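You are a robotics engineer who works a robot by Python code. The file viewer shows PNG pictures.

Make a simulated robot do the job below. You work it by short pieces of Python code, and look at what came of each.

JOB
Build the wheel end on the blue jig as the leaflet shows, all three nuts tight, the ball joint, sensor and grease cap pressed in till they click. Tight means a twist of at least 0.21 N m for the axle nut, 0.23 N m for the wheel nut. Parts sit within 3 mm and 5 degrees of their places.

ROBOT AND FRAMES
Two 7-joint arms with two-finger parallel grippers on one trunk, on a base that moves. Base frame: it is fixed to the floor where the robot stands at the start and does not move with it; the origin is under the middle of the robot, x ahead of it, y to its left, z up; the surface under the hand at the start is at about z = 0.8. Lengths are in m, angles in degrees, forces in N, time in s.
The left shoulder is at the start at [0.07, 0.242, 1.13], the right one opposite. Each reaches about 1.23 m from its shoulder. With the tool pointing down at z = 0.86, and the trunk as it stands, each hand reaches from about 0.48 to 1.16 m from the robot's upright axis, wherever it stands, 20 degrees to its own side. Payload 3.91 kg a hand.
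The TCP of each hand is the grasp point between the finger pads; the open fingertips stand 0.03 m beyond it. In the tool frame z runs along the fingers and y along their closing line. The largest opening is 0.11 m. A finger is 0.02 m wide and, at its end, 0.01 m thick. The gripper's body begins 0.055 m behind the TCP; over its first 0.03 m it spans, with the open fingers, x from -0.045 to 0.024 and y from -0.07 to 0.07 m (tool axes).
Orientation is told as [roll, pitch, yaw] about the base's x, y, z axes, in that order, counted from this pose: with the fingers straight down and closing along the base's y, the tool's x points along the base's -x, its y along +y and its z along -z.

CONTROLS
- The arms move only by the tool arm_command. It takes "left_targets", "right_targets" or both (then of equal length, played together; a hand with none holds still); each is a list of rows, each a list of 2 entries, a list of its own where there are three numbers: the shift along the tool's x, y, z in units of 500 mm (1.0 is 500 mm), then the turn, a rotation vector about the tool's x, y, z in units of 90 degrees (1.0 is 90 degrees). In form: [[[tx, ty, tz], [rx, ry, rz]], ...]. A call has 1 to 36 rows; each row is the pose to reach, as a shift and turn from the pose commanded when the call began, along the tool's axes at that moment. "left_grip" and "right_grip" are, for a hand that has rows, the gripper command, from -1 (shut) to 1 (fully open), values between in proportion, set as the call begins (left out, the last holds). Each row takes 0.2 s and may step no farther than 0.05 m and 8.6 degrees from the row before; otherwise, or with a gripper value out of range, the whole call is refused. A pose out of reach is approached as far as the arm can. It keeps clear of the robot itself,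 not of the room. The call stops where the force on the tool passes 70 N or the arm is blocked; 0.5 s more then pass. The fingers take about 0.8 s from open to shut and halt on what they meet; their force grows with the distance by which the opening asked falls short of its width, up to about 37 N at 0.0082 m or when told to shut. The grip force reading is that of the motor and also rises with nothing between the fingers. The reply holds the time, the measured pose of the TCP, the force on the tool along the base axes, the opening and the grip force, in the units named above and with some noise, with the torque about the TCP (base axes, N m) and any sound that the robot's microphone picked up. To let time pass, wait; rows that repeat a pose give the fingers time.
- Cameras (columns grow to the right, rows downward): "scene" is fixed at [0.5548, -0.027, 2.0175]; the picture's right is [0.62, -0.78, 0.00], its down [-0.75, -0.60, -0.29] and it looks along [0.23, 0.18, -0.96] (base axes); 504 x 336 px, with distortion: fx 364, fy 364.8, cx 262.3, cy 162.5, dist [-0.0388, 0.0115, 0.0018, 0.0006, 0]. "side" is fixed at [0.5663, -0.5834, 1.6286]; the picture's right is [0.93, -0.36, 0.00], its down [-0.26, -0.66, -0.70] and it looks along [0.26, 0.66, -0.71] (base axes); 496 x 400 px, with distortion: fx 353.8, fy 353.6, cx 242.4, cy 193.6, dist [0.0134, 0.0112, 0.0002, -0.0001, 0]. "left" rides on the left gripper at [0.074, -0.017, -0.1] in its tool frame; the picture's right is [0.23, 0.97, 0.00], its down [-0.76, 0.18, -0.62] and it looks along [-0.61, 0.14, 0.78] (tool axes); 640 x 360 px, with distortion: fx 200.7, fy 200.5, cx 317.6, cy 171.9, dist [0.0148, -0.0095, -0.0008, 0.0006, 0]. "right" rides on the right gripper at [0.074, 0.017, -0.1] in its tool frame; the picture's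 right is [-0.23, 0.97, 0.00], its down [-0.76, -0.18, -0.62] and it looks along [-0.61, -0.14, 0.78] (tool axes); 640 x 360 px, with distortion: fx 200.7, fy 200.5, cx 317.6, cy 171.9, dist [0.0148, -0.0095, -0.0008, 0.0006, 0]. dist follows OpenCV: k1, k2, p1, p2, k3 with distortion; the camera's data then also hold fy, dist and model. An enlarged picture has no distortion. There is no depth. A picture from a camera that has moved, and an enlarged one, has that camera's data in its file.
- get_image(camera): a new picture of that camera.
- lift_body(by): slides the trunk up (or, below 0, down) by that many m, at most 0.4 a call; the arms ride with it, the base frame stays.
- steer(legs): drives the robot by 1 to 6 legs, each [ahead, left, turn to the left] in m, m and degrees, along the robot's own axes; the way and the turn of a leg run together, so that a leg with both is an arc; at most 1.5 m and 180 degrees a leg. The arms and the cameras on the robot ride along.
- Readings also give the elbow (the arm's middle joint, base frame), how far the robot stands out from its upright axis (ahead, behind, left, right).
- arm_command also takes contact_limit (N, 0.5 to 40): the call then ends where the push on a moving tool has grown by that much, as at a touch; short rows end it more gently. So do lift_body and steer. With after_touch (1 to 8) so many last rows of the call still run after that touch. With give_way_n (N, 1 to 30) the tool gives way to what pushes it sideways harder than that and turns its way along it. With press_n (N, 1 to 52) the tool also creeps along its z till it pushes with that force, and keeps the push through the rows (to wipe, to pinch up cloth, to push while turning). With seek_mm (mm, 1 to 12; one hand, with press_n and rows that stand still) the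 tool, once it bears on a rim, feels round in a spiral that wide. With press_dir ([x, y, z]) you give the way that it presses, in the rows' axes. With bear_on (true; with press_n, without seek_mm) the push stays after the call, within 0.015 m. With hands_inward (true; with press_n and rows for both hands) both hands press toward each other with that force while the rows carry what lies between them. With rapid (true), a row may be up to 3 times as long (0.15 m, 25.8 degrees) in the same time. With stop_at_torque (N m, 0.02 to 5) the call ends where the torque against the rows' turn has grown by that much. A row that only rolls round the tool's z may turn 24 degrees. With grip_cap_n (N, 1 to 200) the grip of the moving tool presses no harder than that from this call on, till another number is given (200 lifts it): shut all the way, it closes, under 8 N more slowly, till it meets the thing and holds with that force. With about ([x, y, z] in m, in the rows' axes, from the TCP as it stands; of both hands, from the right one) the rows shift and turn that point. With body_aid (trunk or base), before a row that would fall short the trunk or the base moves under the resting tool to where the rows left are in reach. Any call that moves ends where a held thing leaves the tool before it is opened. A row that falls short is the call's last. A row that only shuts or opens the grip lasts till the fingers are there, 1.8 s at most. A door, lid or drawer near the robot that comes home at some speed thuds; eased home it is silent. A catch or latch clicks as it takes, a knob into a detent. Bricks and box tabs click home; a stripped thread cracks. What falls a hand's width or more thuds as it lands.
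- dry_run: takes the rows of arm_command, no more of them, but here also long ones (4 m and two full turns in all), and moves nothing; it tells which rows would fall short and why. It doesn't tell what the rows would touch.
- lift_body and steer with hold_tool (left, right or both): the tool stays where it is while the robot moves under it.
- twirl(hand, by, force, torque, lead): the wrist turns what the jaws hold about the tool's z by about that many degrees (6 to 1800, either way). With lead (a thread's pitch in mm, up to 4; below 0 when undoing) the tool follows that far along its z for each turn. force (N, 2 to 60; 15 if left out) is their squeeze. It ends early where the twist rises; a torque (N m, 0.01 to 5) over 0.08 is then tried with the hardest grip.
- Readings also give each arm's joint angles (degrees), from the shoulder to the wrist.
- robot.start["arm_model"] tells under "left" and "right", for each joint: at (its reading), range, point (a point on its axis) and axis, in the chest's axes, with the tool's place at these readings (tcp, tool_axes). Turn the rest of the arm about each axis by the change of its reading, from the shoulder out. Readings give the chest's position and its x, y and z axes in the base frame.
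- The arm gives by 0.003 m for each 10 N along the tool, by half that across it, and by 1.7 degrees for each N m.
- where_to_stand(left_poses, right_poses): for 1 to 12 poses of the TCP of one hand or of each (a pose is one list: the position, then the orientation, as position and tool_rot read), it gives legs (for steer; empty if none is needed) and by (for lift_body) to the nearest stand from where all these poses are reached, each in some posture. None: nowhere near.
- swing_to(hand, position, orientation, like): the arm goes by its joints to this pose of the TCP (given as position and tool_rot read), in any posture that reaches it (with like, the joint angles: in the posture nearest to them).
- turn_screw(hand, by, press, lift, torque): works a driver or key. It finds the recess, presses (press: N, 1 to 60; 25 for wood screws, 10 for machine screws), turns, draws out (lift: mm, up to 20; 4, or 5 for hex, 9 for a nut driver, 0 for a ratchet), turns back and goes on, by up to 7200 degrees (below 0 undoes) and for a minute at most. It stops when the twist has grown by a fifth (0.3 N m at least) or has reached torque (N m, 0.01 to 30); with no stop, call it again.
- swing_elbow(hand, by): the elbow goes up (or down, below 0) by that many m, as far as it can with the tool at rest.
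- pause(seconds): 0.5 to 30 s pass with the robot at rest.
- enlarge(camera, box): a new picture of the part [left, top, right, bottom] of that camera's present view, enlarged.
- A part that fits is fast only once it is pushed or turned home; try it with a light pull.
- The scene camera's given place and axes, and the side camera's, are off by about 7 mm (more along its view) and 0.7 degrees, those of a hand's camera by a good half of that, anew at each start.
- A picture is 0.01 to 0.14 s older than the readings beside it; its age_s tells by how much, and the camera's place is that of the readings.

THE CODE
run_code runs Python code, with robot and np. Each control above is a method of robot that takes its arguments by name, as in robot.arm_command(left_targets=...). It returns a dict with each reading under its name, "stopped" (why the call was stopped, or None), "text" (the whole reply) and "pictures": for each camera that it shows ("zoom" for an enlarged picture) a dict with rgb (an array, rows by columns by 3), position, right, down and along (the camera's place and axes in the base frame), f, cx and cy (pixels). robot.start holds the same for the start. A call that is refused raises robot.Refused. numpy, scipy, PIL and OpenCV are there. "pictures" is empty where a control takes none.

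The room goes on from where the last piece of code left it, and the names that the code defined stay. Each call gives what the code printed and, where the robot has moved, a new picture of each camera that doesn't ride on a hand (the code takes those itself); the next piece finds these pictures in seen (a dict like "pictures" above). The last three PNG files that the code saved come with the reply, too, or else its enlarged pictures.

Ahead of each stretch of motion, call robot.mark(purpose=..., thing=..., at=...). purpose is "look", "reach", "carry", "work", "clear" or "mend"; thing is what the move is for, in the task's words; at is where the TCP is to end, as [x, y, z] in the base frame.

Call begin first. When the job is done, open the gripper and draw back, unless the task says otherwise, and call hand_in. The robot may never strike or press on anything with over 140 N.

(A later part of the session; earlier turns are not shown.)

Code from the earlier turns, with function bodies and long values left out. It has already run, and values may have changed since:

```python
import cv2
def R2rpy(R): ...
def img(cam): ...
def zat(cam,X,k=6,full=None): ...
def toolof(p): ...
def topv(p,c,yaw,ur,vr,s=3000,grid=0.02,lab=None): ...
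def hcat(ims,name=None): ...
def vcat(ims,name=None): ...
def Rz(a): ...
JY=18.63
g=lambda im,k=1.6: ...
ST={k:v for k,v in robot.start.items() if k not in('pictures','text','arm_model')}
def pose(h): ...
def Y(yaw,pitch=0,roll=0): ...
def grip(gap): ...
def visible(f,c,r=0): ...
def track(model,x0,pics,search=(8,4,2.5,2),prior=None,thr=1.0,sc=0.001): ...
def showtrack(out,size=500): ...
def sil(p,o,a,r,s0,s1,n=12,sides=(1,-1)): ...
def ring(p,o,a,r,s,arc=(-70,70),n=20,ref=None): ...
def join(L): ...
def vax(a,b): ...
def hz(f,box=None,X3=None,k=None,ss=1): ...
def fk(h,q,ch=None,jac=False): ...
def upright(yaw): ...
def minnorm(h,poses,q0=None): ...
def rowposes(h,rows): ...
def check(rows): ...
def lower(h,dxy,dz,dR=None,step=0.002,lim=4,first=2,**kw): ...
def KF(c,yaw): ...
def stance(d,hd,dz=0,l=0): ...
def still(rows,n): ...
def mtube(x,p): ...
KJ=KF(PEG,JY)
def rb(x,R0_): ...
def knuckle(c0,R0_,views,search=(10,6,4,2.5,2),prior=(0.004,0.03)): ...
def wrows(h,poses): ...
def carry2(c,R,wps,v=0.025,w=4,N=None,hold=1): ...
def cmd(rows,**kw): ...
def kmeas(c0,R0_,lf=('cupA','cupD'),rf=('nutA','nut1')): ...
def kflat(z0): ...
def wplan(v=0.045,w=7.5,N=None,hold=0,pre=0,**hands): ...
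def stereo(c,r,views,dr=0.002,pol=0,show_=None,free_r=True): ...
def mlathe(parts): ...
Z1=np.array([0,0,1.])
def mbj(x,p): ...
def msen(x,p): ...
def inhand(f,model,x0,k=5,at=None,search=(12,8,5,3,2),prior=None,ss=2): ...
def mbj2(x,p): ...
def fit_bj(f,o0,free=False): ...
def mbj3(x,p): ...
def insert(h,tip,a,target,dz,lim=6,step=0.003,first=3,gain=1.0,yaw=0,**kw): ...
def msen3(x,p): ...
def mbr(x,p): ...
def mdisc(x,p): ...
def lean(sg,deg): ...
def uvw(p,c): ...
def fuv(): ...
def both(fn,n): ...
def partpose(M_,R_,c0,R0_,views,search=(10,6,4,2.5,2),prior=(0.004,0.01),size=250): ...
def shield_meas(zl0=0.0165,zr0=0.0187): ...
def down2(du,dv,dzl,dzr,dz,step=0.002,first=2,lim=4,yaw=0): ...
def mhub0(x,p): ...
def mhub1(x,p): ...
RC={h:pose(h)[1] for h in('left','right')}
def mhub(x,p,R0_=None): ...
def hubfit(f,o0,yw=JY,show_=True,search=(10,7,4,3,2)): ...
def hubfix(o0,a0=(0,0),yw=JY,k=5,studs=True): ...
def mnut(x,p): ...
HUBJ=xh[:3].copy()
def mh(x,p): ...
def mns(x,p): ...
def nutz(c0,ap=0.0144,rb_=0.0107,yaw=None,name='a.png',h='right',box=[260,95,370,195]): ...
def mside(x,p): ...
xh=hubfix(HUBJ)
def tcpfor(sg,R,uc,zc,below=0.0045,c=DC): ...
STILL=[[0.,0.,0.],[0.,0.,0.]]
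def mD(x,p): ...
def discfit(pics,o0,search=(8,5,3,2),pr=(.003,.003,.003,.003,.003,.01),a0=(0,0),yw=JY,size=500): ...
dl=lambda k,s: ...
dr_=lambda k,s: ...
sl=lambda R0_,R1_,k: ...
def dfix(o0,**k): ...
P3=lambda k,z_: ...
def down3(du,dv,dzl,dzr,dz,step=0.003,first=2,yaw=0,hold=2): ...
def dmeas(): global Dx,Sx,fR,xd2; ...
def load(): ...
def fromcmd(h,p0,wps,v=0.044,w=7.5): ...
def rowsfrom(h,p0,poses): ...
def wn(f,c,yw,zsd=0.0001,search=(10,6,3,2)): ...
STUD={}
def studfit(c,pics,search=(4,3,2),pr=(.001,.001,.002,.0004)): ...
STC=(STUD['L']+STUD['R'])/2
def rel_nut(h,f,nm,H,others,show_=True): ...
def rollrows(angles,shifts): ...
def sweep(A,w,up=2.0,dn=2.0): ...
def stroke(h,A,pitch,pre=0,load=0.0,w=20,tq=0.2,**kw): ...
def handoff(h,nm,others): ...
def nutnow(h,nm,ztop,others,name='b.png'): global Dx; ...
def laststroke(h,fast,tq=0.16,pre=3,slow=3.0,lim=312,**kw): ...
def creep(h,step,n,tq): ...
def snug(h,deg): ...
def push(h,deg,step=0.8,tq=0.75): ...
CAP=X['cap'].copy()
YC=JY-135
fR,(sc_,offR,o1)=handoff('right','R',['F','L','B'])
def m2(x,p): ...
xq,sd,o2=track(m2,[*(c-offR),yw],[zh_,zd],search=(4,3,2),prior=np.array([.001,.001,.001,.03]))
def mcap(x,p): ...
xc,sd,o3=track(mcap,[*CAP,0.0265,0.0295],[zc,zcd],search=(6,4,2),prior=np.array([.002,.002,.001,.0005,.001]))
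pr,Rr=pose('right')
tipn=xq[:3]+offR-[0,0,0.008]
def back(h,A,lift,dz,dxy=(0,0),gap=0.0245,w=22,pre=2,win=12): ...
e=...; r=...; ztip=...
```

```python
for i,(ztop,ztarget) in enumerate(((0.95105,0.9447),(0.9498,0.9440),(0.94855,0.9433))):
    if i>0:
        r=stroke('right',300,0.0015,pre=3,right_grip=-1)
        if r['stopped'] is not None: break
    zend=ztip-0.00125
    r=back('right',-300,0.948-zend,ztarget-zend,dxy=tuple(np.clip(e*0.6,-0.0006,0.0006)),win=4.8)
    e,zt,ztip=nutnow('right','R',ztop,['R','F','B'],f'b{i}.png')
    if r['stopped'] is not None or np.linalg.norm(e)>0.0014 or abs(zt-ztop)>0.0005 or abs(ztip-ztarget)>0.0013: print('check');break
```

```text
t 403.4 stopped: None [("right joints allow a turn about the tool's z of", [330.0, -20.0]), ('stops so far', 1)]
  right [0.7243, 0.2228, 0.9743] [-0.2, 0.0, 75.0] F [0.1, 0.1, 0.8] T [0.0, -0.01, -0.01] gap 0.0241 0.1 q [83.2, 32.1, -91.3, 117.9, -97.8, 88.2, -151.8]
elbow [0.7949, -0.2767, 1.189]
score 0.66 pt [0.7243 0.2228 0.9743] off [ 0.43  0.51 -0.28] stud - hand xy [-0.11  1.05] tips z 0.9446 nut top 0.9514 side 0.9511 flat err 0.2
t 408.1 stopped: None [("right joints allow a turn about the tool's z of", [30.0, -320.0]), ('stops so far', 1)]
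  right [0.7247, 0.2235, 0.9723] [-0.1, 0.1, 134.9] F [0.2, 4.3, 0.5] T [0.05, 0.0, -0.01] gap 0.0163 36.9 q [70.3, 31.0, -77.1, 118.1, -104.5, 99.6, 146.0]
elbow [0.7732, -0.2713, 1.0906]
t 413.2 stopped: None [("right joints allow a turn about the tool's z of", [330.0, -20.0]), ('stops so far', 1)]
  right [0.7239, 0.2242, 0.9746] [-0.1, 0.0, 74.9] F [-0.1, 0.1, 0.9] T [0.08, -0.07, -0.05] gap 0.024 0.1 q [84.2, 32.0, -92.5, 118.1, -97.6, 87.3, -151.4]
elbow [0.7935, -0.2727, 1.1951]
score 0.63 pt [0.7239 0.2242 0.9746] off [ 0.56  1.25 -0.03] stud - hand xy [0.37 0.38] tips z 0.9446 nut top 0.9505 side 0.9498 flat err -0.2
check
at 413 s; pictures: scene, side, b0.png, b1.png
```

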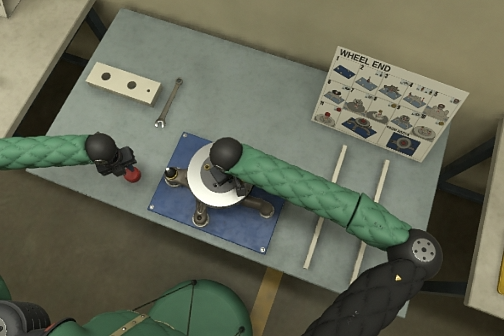

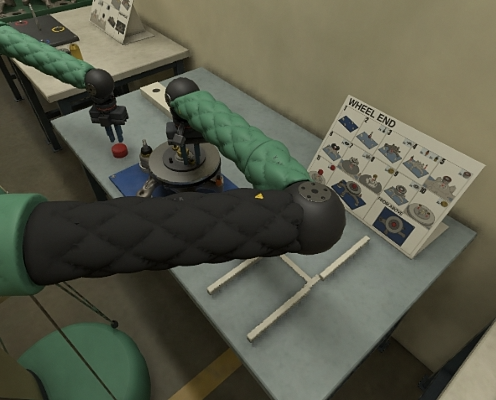

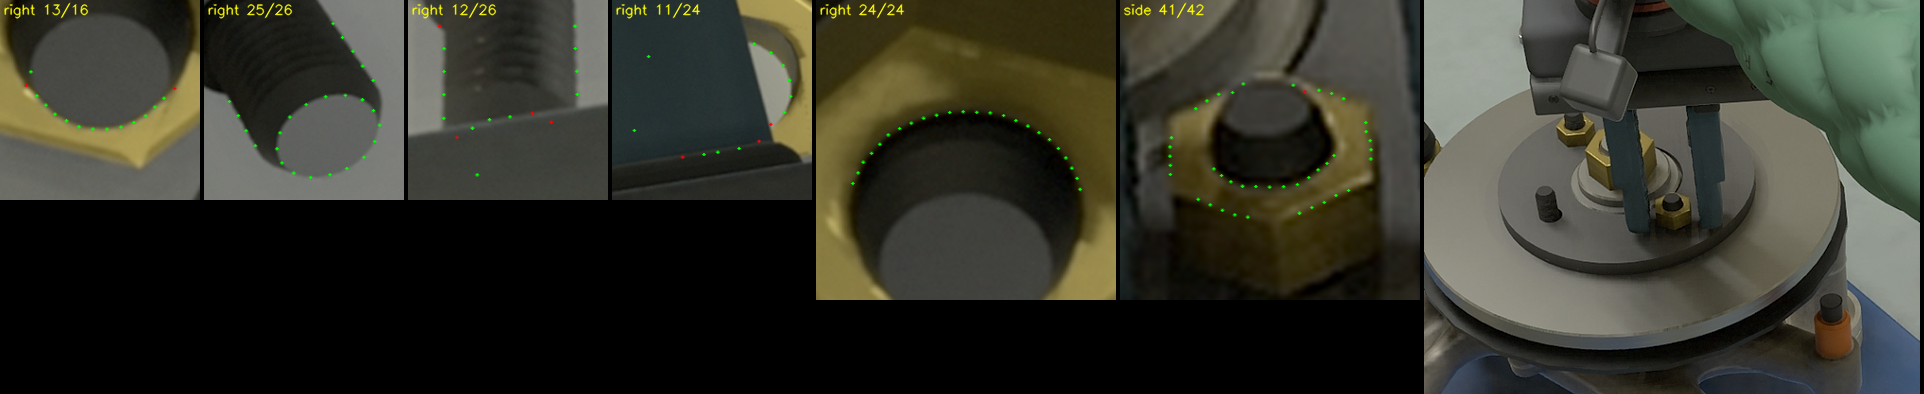

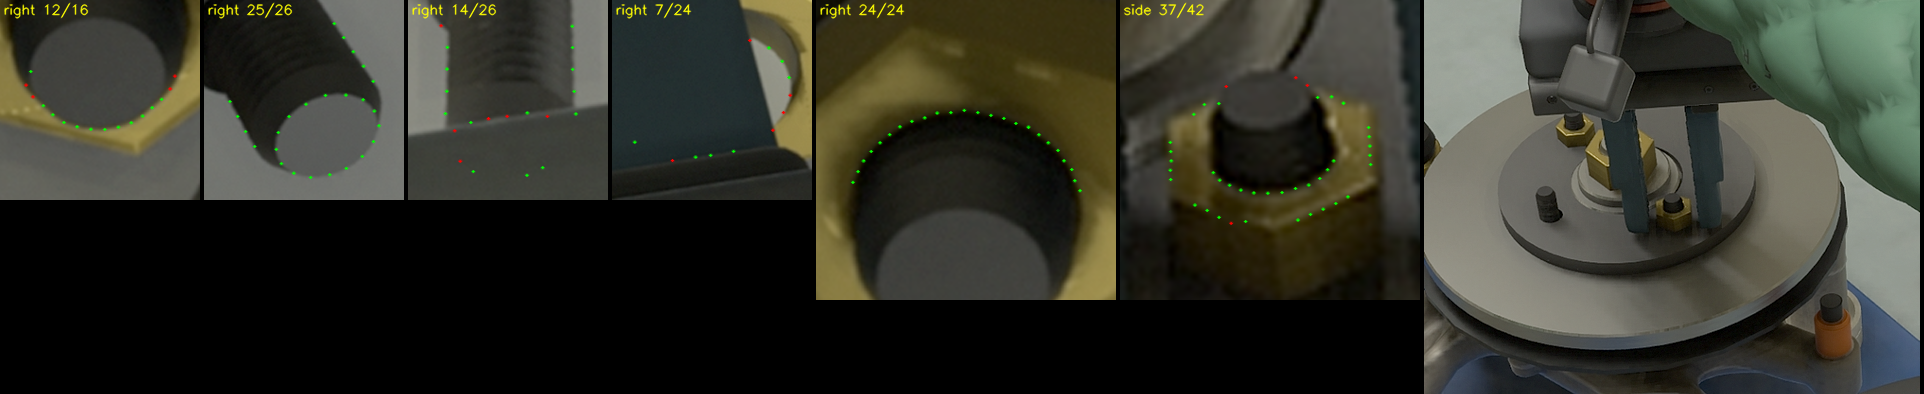

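```python
r=stroke('right',300,0.0015,pre=3,right_grip=-1)
if r['stopped'] is None:
    zend=ztip-0.00125
    r=back('right',-300,0.948-zend,0.9428-zend,dxy=tuple(np.clip(e*0.6,-0.0006,0.0006)),win=4.8)
    e,zt,ztip=nutnow('right','R',0.94855,['R','F','B'])
```

```text
t 417.8 stopped: None [("right joints allow a turn about the tool's z of", [30.0, -320.0]), ('stops so far', 1)]
  right [0.7243, 0.2245, 0.9727] [-0.1, -0.1, 134.8] F [-0.4, -2.4, -0.4] T [0.04, 0.04, 0.07] gap 0.0163 37.7 q [69.3, 30.7, -76.1, 117.9, -105.0, 100.5, 145.9]
elbow [0.771, -0.2723, 1.083]
t 422.2 stopped: None [("right joints allow a turn about the tool's z of", [330.0, -20.0]), ('stops so far', 1)]
  right [0.7246, 0.2247, 0.9723] [0.2, 0.2, 74.9] F [-0.4, 0.0, 0.0] T [0.02, 0.01, 0.0] gap 0.0243 0.1 q [83.9, 31.8, -92.1, 117.7, -97.4, 87.5, -151.8]
elbow [0.795, -0.2724, 1.1919]
score 0.68 pt [0.7246 0.2247 0.9723] off [ 0.26  0.5  -0.44] stud - hand xy [-0.43 -0.85] tips z 0.9427 nut top 0.9489 side 0.9486 flat err 1.0
at 422 s; pictures: scene, side, b.png
```

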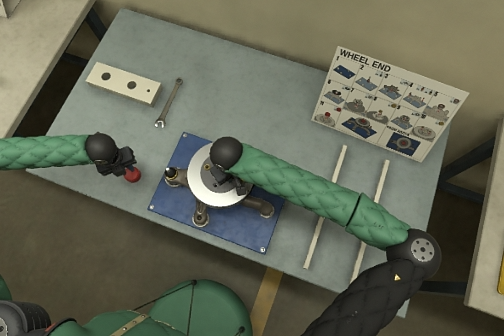

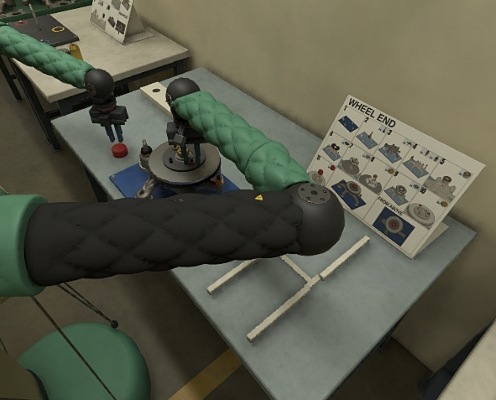

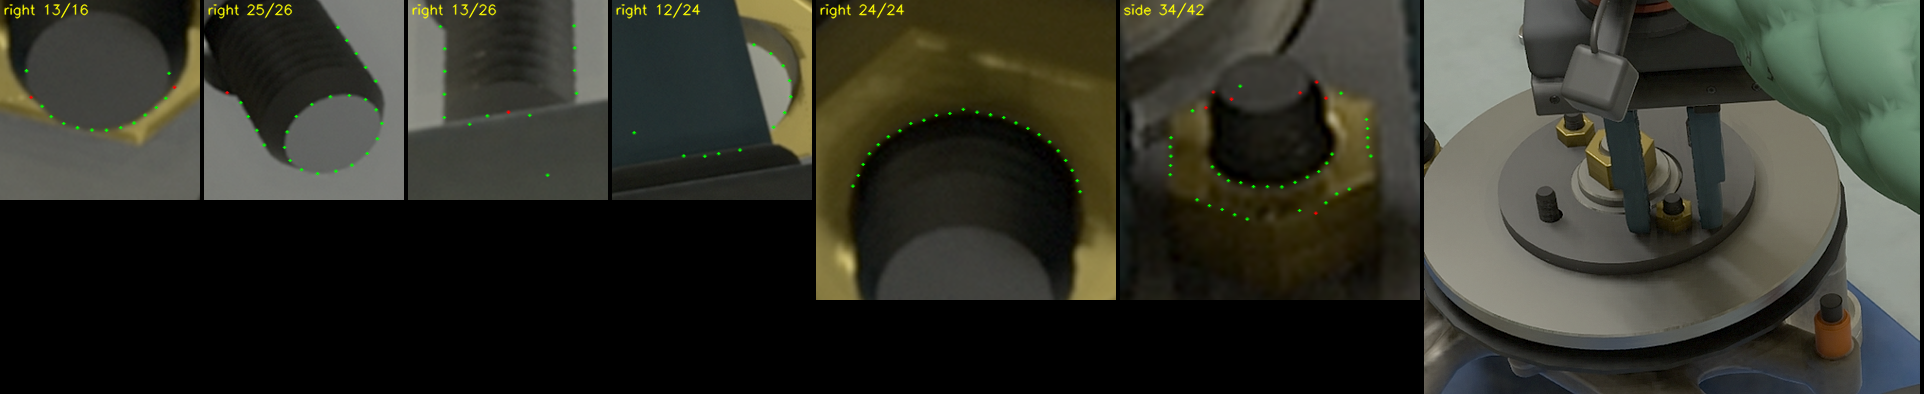

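```python
y0=ST['right_tool_rot'][2]
r,an=laststroke('right',240,tq=0.6,slow=2.15,lim=279,right_grip=-1);print(len(an),an[-1],'turned',(y0-ST['right_tool_rot'][2])%360,'Tz',r['right_ft_torque'][2])
```

```text
t 430.9 stopped: None [("right joints allow a turn about the tool's z of", [50.0, -290.0]), ('stops so far', 1)]
  right [0.7234, 0.2246, 0.972] [0.2, 0.2, 157.1] F [-0.7, -1.7, 3.3] T [-0.15, 0.12, 0.41] gap 0.0163 37.5 q [70.4, 30.8, -77.5, 117.8, -104.5, 99.7, 124.0]
36 278.6999999999998 turned 277.8 Tz 0.41
at 431 s; pictures: scene, side
```

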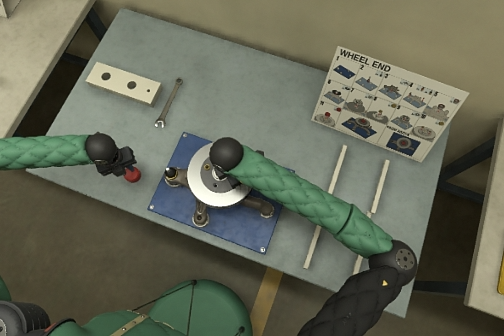

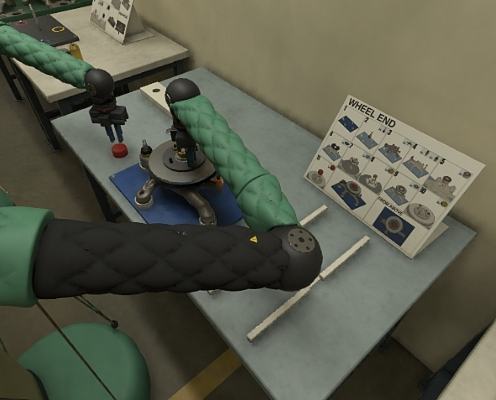

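```python
pl,Rl=pose('left');pr,Rr=pose('right');RC['left']=Rl;RC['right']=Rz(-0.9)@Rr
gc=np.r_[xc[:2],0.8372]
rows=wplan(left=[(gc+[0,0,0.025],Y(YC),0.01),(gc,Y(YC))],right=[(pr+[0,0,0.06],Rr,0.025),(KJ(0.30,0.0,1.07),Y(-161.4))],pre=3,hold=1,v=0.04)
ok=check(rows)
for a,b in zip(rowposes('left',rows),rowposes('right',rows)): print(np.round(a[0],3),np.round(uvw(b[0],np.r_[HUBJ[:2],0])),round(R2rpy(b[1])[2]))
if ok:
    robot.mark(purpose='reach',thing='grease cap',at=[float(v) for v in gc])
    r=cmd(rows,left_grip=grip(0.068),right_grip=grip(0.0198))
    fL=img('left');fR=img('right');Dx=img('side');Sx=img('scene')
    zc=hz(fL,X3=CAP-[0,0,0.01],k=3,ss=1.3)
    xc2,sd,o3=track(mcap,xc,[zc],search=(8,5,3,2),prior=np.array([.002,.002,.0005,.0001,.0002]));Rt,pt=toolof(fL);print('cap',xc2,'in hand',Rt.T@(xc2[:3]-pt))
    hcat(showtrack(o3,500)+[g(zat('side',STC,6,Dx)['rgb'],1.3),g(zat('scene',STC,6,Sx)['rgb'],1.2)],'a.png')
```

```text
left 15 rows; end q [  80.   72. -107.  128.   70.  -71.  -73.] margin [87. 73. 40. 13. 89. 40. 96.] elbow end [0.16 0.83 1.2 ] min z 1.2
right 15 rows; end q [ 75.  57. -70. 123. -93. 100.  62.] margin [95. 53. 69. 21. 60. 12. 48.] elbow end [ 0.69 -0.5   1.17] min z 1.09
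every row is in reach
[0.528 0.538 0.887] [ 44.  -0. 972.] 157
[0.528 0.538 0.887] [ 44.  -0. 972.] 157
[0.528 0.538 0.887] [ 44.  -0. 972.] 157
[0.527 0.538 0.886] [ 44.  -0. 981.] 157
[0.527 0.538 0.881] [  44.   -0. 1009.] 157
[0.527 0.538 0.876] [  64.   -0. 1035.] 160
[0.526 0.538 0.87 ] [ 101.    0. 1040.] 166
[0.526 0.538 0.864] [ 137.    1. 1046.] 172
[0.526 0.538 0.858] [ 173.    1. 1051.] 178
[0.526 0.538 0.852] [ 210.    2. 1057.] -176
[0.526 0.538 0.846] [ 246.    2. 1062.] -170
[0.526 0.538 0.841] [ 276.    3. 1066.] -165
[0.526 0.538 0.838] [ 294.    3. 1069.] -162
[0.526 0.538 0.837] [ 300.    3. 1070.] -161
[0.526 0.538 0.837] [ 300.    3. 1070.] -161
t 435.6 stopped: None [("left joints allow a turn about the tool's z of", [100.0, -240.0]), ("right joints allow a turn about the tool's z of", [110.0, -230.0]), ('stops so far', 1)]
  left [0.5253, 0.5382, 0.8368] [-0.1, -0.1, -116.4] F [-1.2, -1.3, -0.2] T [0.0, 0.01, 0.01] gap 0.0677 0.0 q [79.0, 73.1, -106.4, 129.4, 69.4, -71.6, -73.5]
  right [0.8049, -0.0176, 1.0679] [-0.5, -0.3, -162.0] F [0.0, 0.7, 0.2] T [-0.02, -0.03, 0.01] gap 0.0195 0.0 q [77.6, 58.8, -73.5, 124.1, -92.0, 97.8, 63.5]
cap [0.5262 0.5379 0.8274 0.0269 0.0277] in hand [0.0001 0.001  0.0094]
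at 436 s; pictures: scene, side, a.png
```

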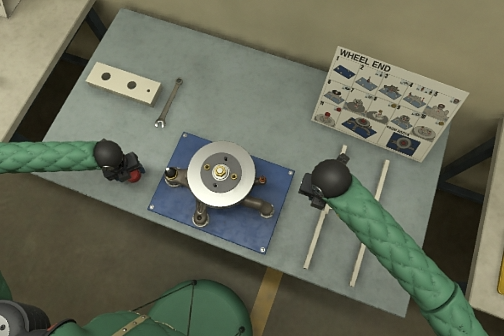

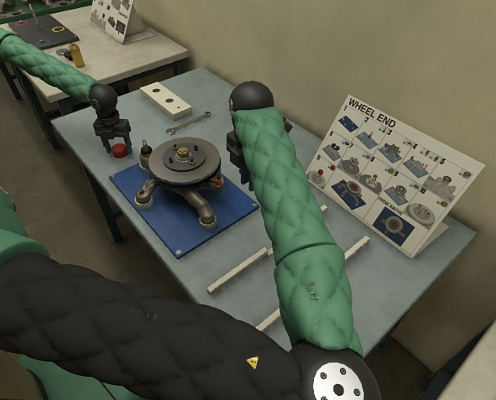

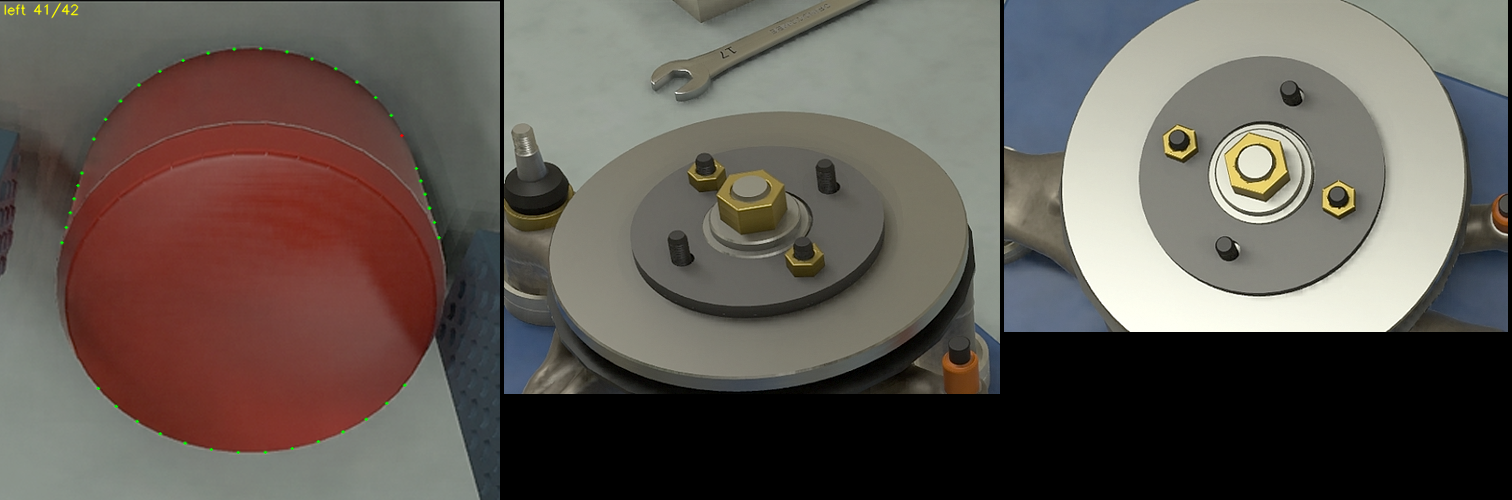

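```python
def mboss(x,p):
    o=x[:3]
    if p['cam']=='scene': return join([ring(p,o,Z1,x[3],0,(-180,175),48),ring(p,o,Z1,0.0225,-0.006,(-40,40),10)])
    return join([ring(p,o,Z1,x[3],0,(-100,100),30),ring(p,o,Z1,0.0225,-0.006,(-70,70),20)])
xb,sd,o=track(mboss,[0.7094,0.266,0.945,0.022],[zat('side',STC,6,Dx),zat('scene',STC,6,Sx)],search=(3,2,1.5),prior=np.array([.001,.001,.001,.0005]))
print('boss',xb,'stud centre',STC,'hubfix',xh[:3]);hcat(showtrack(o,450),'a.png')
BOSS=np.r_[(xb[:2]+STC[:2]+xh[:2])/3,0.945]
RC['left']=pose('left')[1]
r=cmd({'left_targets':[[[0,0.0009/0.5,0],[0,0,0]]]*3},left_grip=-1)
pl,Rl=pose('left');hv=np.r_[BOSS[:2],0.971+0.0388]
rows=wplan(left=[(pl+[0,0,0.06],Rl,0.03),(np.r_[pl[:2]*0.72+hv[:2]*0.28,1.03],None,0.06),(hv+[0,0,0.022],Y(YC),0.018),(hv,Y(YC))],hold=1,v=0.04)
ok=check(rows)
for a in rowposes('left',rows): print(np.round(uvw(a[0],np.r_[HUBJ[:2],0.039])),end='; ')
```

```text
boss [0.7095 0.266  0.9454 0.0224] stud centre [0.7093 0.2659 0.9558] hubfix [0.7095 0.2665 0.945 ]
t 436.8 stopped: None [('left_mean force', [0.0, -0.34, -0.43]), ('right_mean force', [0.3, 0.11, -0.23]), ("left joints allow a turn about the tool's z of", [100.0, -240.0]), ('stops so far', 1)]
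  left [0.5254, 0.5376, 0.8368] [0.0, 0.1, -116.5] F [0.6, 0.3, 1.2] T [0.01, 0.02, 0.03] gap 0.0529 37.1 q [78.9, 72.9, -106.3, 129.5, 69.1, -71.6, -73.2]
left 16 rows; end q [ 90.  37. -96. 120.  87. -85. -50.] margin [78. 60. 41. 11. 75. 29. 98.] elbow end [0.47 0.7  1.25] min z 1.2
every row is in reach
[-316.  -88.  807.]; [-316.  -88.  835.]; [-306.  -86.  870.]; [-287.  -81.  901.]; [-266.  -75.  932.]; [-244.  -69.  961.]; [-215.  -61.  982.]; [-181.  -52.  991.]; [-145.  -42.  992.]; [-110.  -32.  992.]; [-74. -22. 992.]; [-38. -12. 992.]; [ -9.  -4. 991.]; [  1.  -2. 977.]; [  1.  -2. 971.]; [  1.  -2. 971.];
at 437 s; pictures: scene, side, a.png
```

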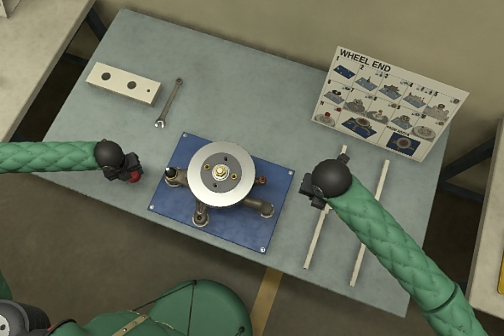

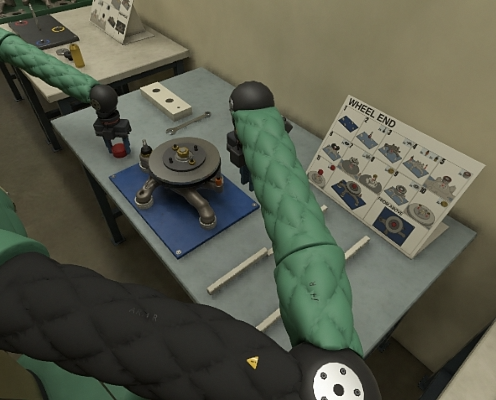

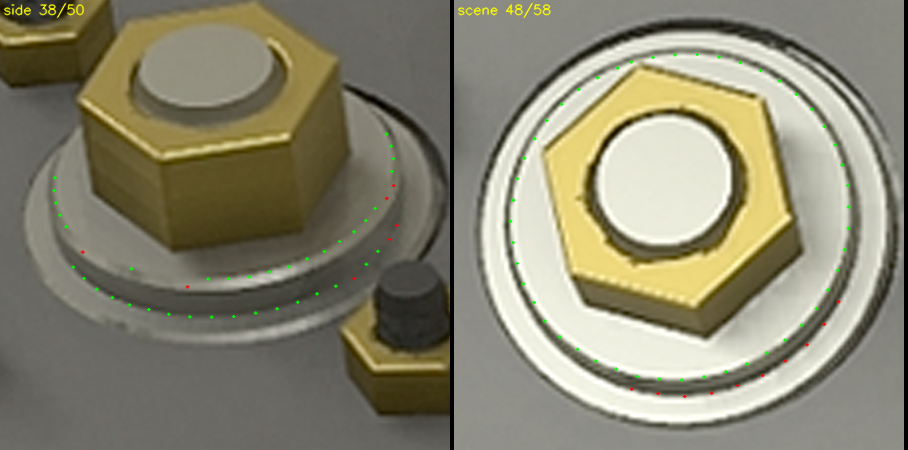

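```python
robot.mark(purpose='carry',thing='grease cap',at=[float(BOSS[0]),float(BOSS[1]),0.978])
r=cmd(rows)
def capmeas(name='a.png'):
    global Dx,Sx,fL,fR
    Dx=img('side');Sx=img('scene');fR=img('right')
    fL=img('left');pics=[]
    for n in 'LRFB':
        if visible(fL,STUD[n]): z=hz(fL,X3=STUD[n],k=6,ss=2);z['n']=n;pics.append(z)
    def m(x,p): o=STUD[p['n']]+x;return join([ring(p,o,Z1,0.0038,0,(-180,160),16),sil(p,o,Z1,0.005,-0.007,-0.003,4)])
    best=None
    for x0 in [(a*0.0013,b*0.0013,0.0) for a in(0,-1,1) for b in(0,-1,1)]:
        off,sd,o1=track(m,x0,pics,search=(8,5,3,2),prior=np.array([.004,.004,.002]));s_=sum(o[2].sum() for o in o1)
        if best is None or s_>best[0]: best=(s_,off,o1)
    s_,off,o1=best;Rt,pt=toolof(fL);c=pt+Rt@np.array([0,0,0.0096])
    zc=hz(fL,X3=c-[0,0,0.01],k=3,ss=1.3);zd=zat('side',c-[0,0,0.015],6,Dx);zr=hz(fR,X3=c-[0,0,0.015],k=6)
    def mc(x,p):
        o=x[:3]+(off if p['cam']=='left' else 0);a=vax(x[3],x[4]);return join([sil(p,o,a,0.0268,-0.025,-0.006,6),ring(p,o,a,0.0268,-0.0283,(-60,60),16),ring(p,o,a,0.0258,-0.0005,(120,240),14)])
    x,sd,o2=track(mc,[*(c-off),*(-Rt[:2,2])],[zc,zd],search=(6,4,2),prior=np.array([.001,.001,.001,.005,.005]))
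    b=x[:3]-0.029*vax(x[3],x[4])
    print('off',np.round(off*1000,2),s_,'cap top',x[:3],'tilt',np.round(np.degrees(x[3:]),2),'bottom-boss mm',np.round((b-BOSS)*1000,2),'in hand',Rt.T@(x[:3]+off-pt),'sd',np.round(sd*1000,2))
    vcat([hcat(showtrack(o2,520)+[g(zr['rgb'],1.4)]),hcat(showtrack(o1,200)+[g(zd['rgb'],1.4)])],name);return x,b,off
xk,bk,offk=capmeas()
```

```text
t 441.0 stopped: None [("left joints allow a turn about the tool's z of", [120.0, -220.0]), ('stops so far', 1)]
  left [0.7093, 0.2677, 1.0097] [0.2, -0.1, -116.1] F [0.2, 0.3, -0.7] T [0.02, -0.02, 0.04] gap 0.0529 37.4 q [91.2, 37.0, -96.1, 121.0, 87.6, -84.7, -49.2]
off [-0.08  1.33 -0.36] 53 cap top [0.7095 0.2667 1.0015] tilt [-0.01  0.14] bottom-boss mm [ 0.12  0.52 27.47] in hand [ 0.0004 -0.      0.0086] sd [0.1  0.09 0.06 4.57 3.93]
at 441 s; pictures: scene, side, a.png
```

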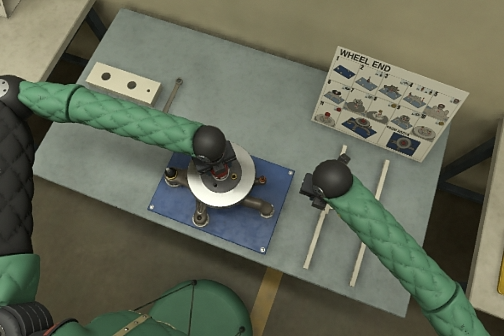

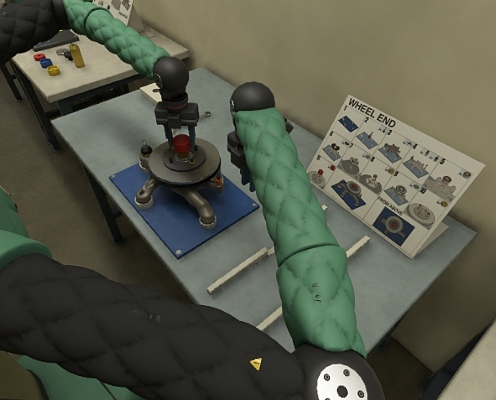

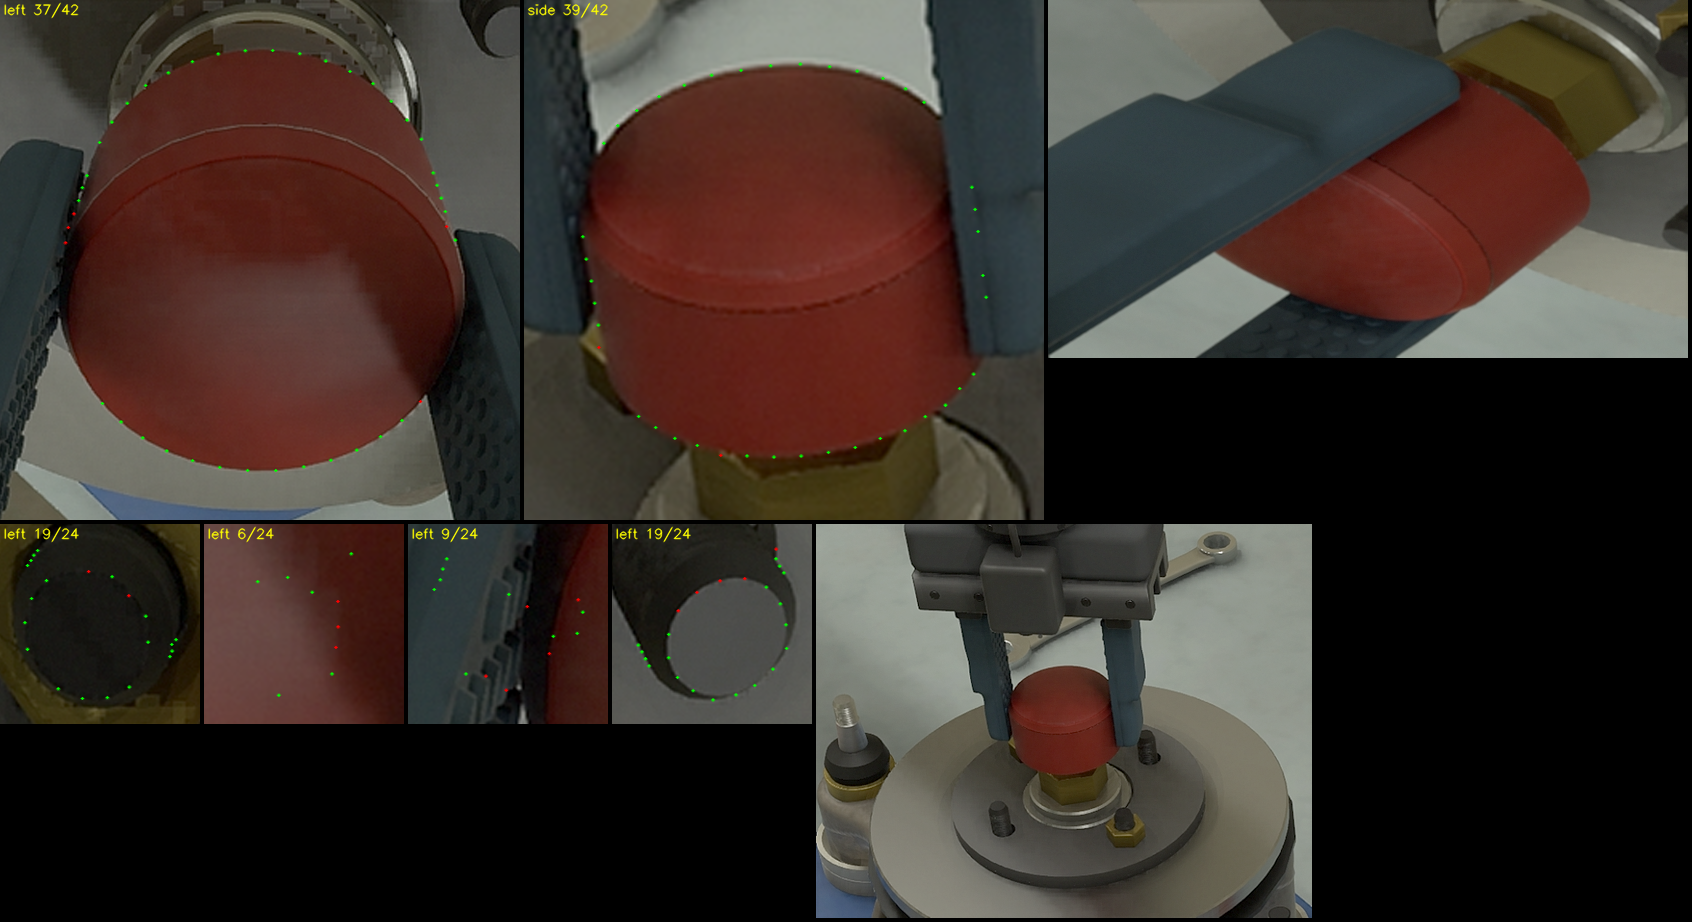

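```python
RC['left']=pose('left')[1]
r=insert('left',bk+offk,vax(xk[3],xk[4]),BOSS+offk,0.036,lim=5,step=0.003,first=2)
print('heard',r.get('heard'))
xk,bk,offk=capmeas()
```

```text
t 444.0 stopped: stopped in row 12 (left hand): the force on the tool changed by as much as was asked; the commanded pose now lies on the row's line, as far along as the tool got [("left joints allow a turn about the tool's z of", [120.0, -220.0]), ('stops so far', 1), ('stopped in row 12 (left hand)', "the force on the tool changed by as much as was asked; the commanded pose now lies on the row's line, as far along as the tool got")]
  left [0.7099, 0.2657, 0.9792] [0.1, 0.0, -116.1] F [0.2, 0.2, 1.8] T [0.05, 0.0, -0.03] gap 0.0529 37.2 q [89.0, 36.7, -97.2, 120.5, 84.8, -83.5, -49.1]
heard None
off [ 0.41 -0.02 -0.03] 65 cap top [0.7095 0.2646 0.9697] tilt [-0.1  -3.51] bottom-boss mm [ 0.14  0.22 -4.25] in hand [-0.001   0.0005  0.0095] sd [0.1  0.16 0.09 4.58 8.79]
at 444 s; pictures: scene, side, a.png
```

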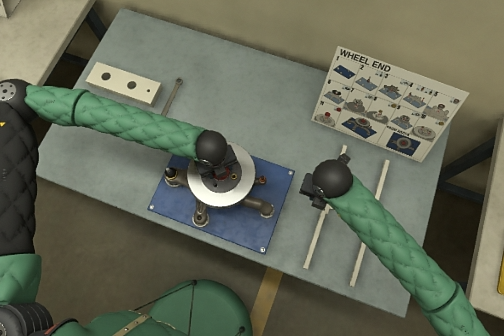

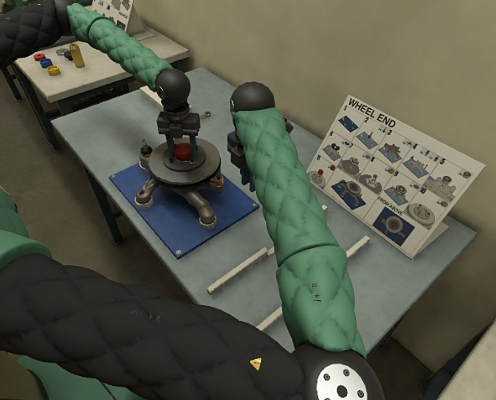

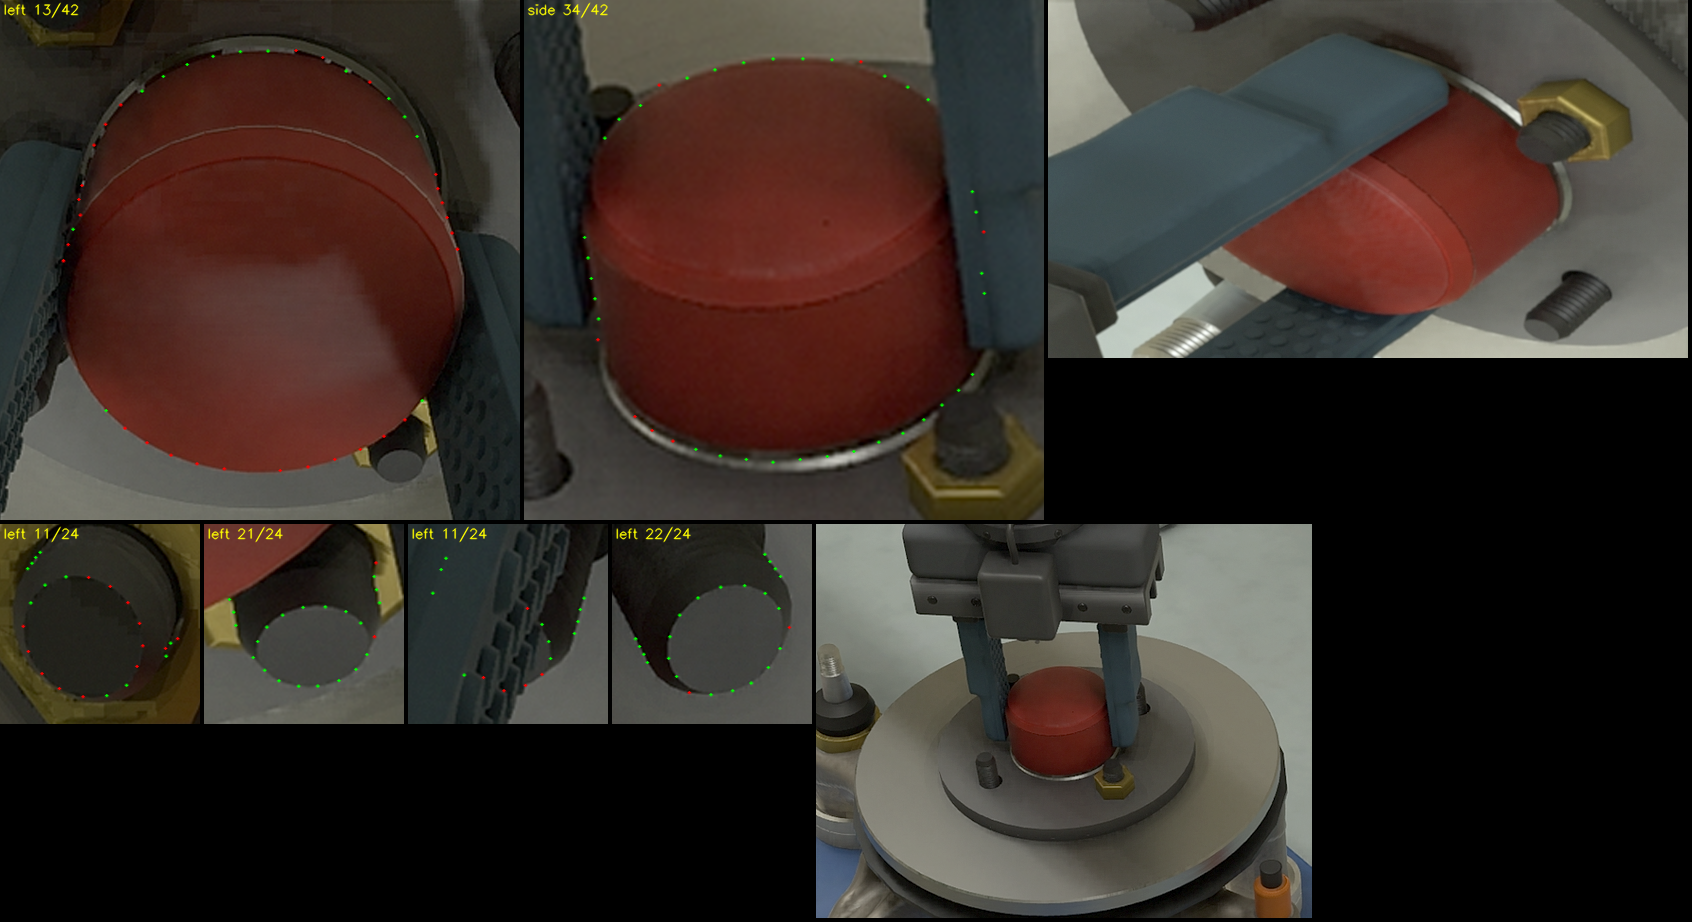

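```python
robot.mark(purpose='work',thing='grease cap',at=[0.7097,0.2659,0.976])
n=10;r=cmd({'left_targets':[[[0,0,0.0012*(i+1)/0.5],[0,0,0]] for i in range(n)]},contact_limit=25)
print('heard',r.get('heard'))
Dx=img('side');fL=img('left');Rt,pt=toolof(fL);c=pt+Rt@np.array([0,0,0.0096])
hcat([cv2.resize(g(hz(fL,X3=c-[0,0,0.01],k=3)['rgb'],1.4),None,fx=1.4,fy=1.4),cv2.resize(g(zat('side',c-[0,0,0.015],6,Dx)['rgb'],1.4),None,fx=1.5,fy=1.5)],'a.png')
```

```text
t 446.3 stopped: None [("left joints allow a turn about the tool's z of", [120.0, -220.0]), ('heard', 'snap'), ('stops so far', 1)]
  left [0.709, 0.267, 0.9772] [0.2, 0.0, -116.0] F [-4.1, 0.7, 23.9] T [0.06, 0.16, 0.04] gap 0.0532 37.0 q [88.6, 36.7, -97.2, 120.2, 84.6, -83.4, -49.3]
heard snap
at 446 s; pictures: scene, side, a.png
```

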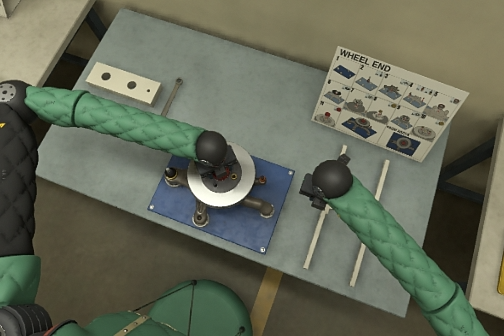

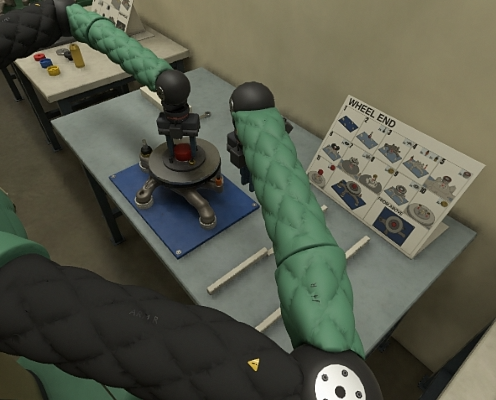

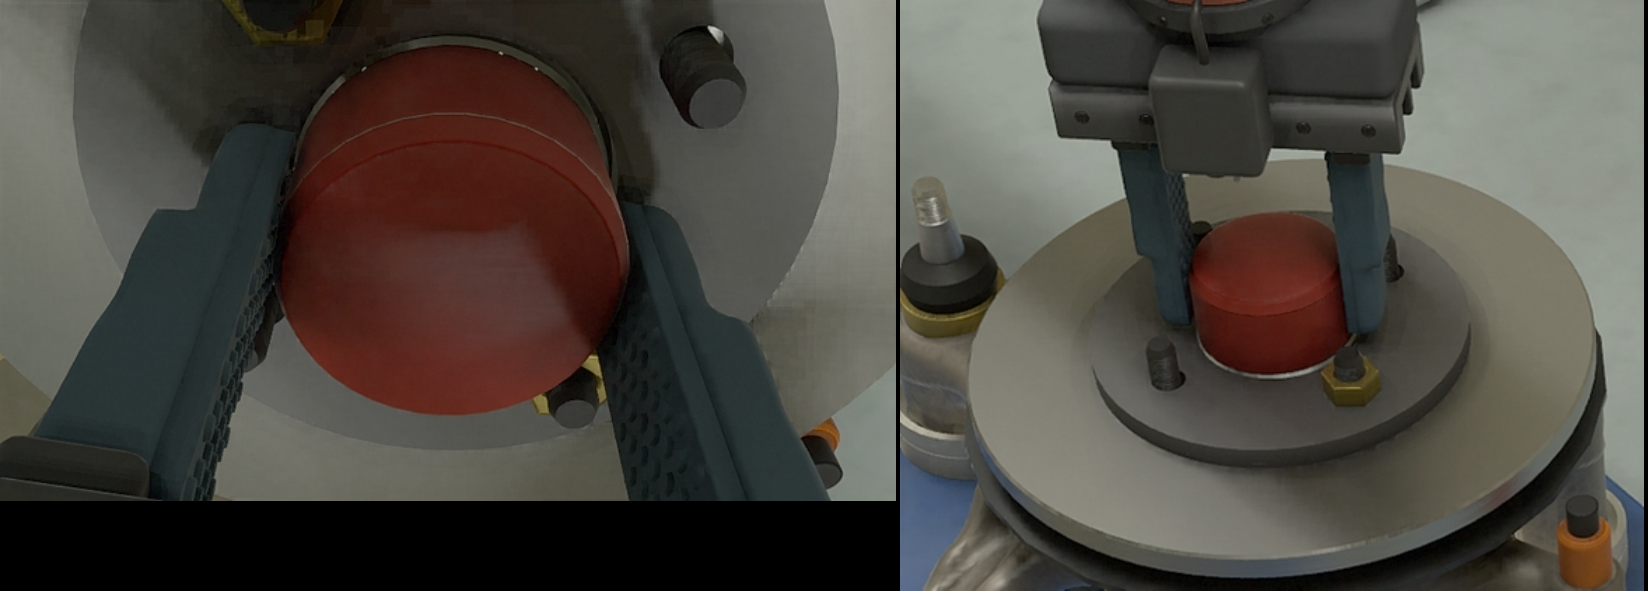

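```python
zs_=[0.004,0.008,0.0105,0.0118,0.0118,0.0118]
r=cmd({'left_targets':[[[0,0,-z_/0.5],[0,0,0]] for z_ in zs_]});print('heard',r.get('heard'))
```

```text
t 447.6 stopped: None [('left_mean force', [-2.2, -1.01, -4.42]), ('right_mean force', [0.25, -0.07, 0.4]), ("left joints allow a turn about the tool's z of", [120.0, -220.0]), ('stops so far', 1)]
  left [0.7091, 0.2671, 0.977] [0.1, -0.1, -116.0] F [-2.1, -1.7, -4.4] T [0.05, -0.03, 0.07] gap 0.0529 36.5 q [88.7, 36.8, -97.1, 120.5, 84.6, -83.6, -49.0]
heard None
at 448 s; pictures: scene, side
```

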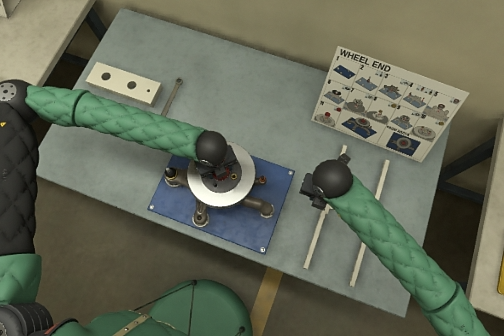

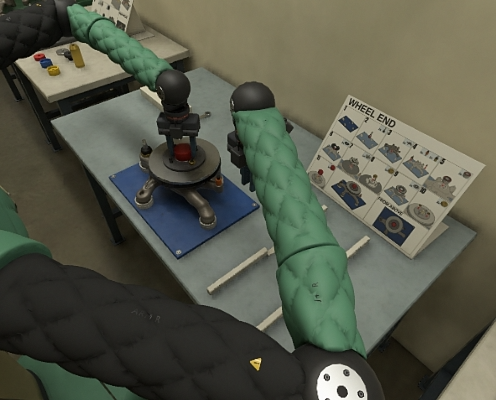

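```python
pl,Rl=pose('left');RC['left']=Rl
end=KJ(-0.29,0.0,1.09)
rows=wplan(left=[(pl+[0,0,0.075],Rl,0.035),(end,Rl)],pre=2,hold=0,v=0.04)
rows['right_targets']=[STILL]*len(rows['left_targets'])
ok=check(rows)
if ok:
    robot.mark(purpose='clear',thing='grease cap',at=[float(v) for v in end])
    r=cmd(rows,left_grip=grip(0.085),right_grip=grip(0.085))
    Dx=img('side');Sx=img('scene');fR=img('right')
    zd=zat('side',[0.70,0.26,0.88],2.6,Dx);zs=zat('scene',[0.70,0.26,0.88],2.8,Sx)
    hcat([cv2.resize(g(zd['rgb'],1.3),None,fx=1.8,fy=1.8,interpolation=cv2.INTER_CUBIC),cv2.resize(g(zs['rgb'],1.2),None,fx=1.8,fy=1.8,interpolation=cv2.INTER_CUBIC)],'a.png')
    hcat([topv(zs,[0.7095,0.266,0.935],JY,(-0.24,0.24),(-0.2,0.16),s=2200,grid=0.02)],'b.png')
```

```text
left 14 rows; end q [ 96.  68. -93. 124.  93. -91. -77.] margin [74. 60. 50. 19. 71. 24. 95.] elbow end [0.2  0.82 1.27] min z 1.23
right 14 rows; end q [ 78.  58. -74. 123. -92.  98.  63.] margin [ 92.  81.  73.  21.  72.  17. 109.] elbow end [ 0.69 -0.51  1.19] min z 1.19
every row is in reach
t 452.7 stopped: None [("left joints allow a turn about the tool's z of", [90.0, -250.0]), ("right joints allow a turn about the tool's z of", [110.0, -230.0]), ('stops so far', 1)]
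  left [0.6162, 0.5382, 1.093] [0.1, -0.1, -116.0] F [1.2, 0.0, 0.1] T [-0.04, 0.01, -0.02] gap 0.0852 0.1 q [96.1, 68.1, -91.8, 125.3, 93.8, -91.6, -76.0]
  right [0.8075, -0.0183, 1.0668] [-0.6, -0.4, -162.1] F [0.0, 0.1, -0.2] T [-0.01, 0.0, 0.02] gap 0.0849 0.1 q [78.1, 58.9, -74.0, 124.1, -91.7, 97.6, 63.5]
at 453 s; pictures: scene, side, a.png, b.png
```

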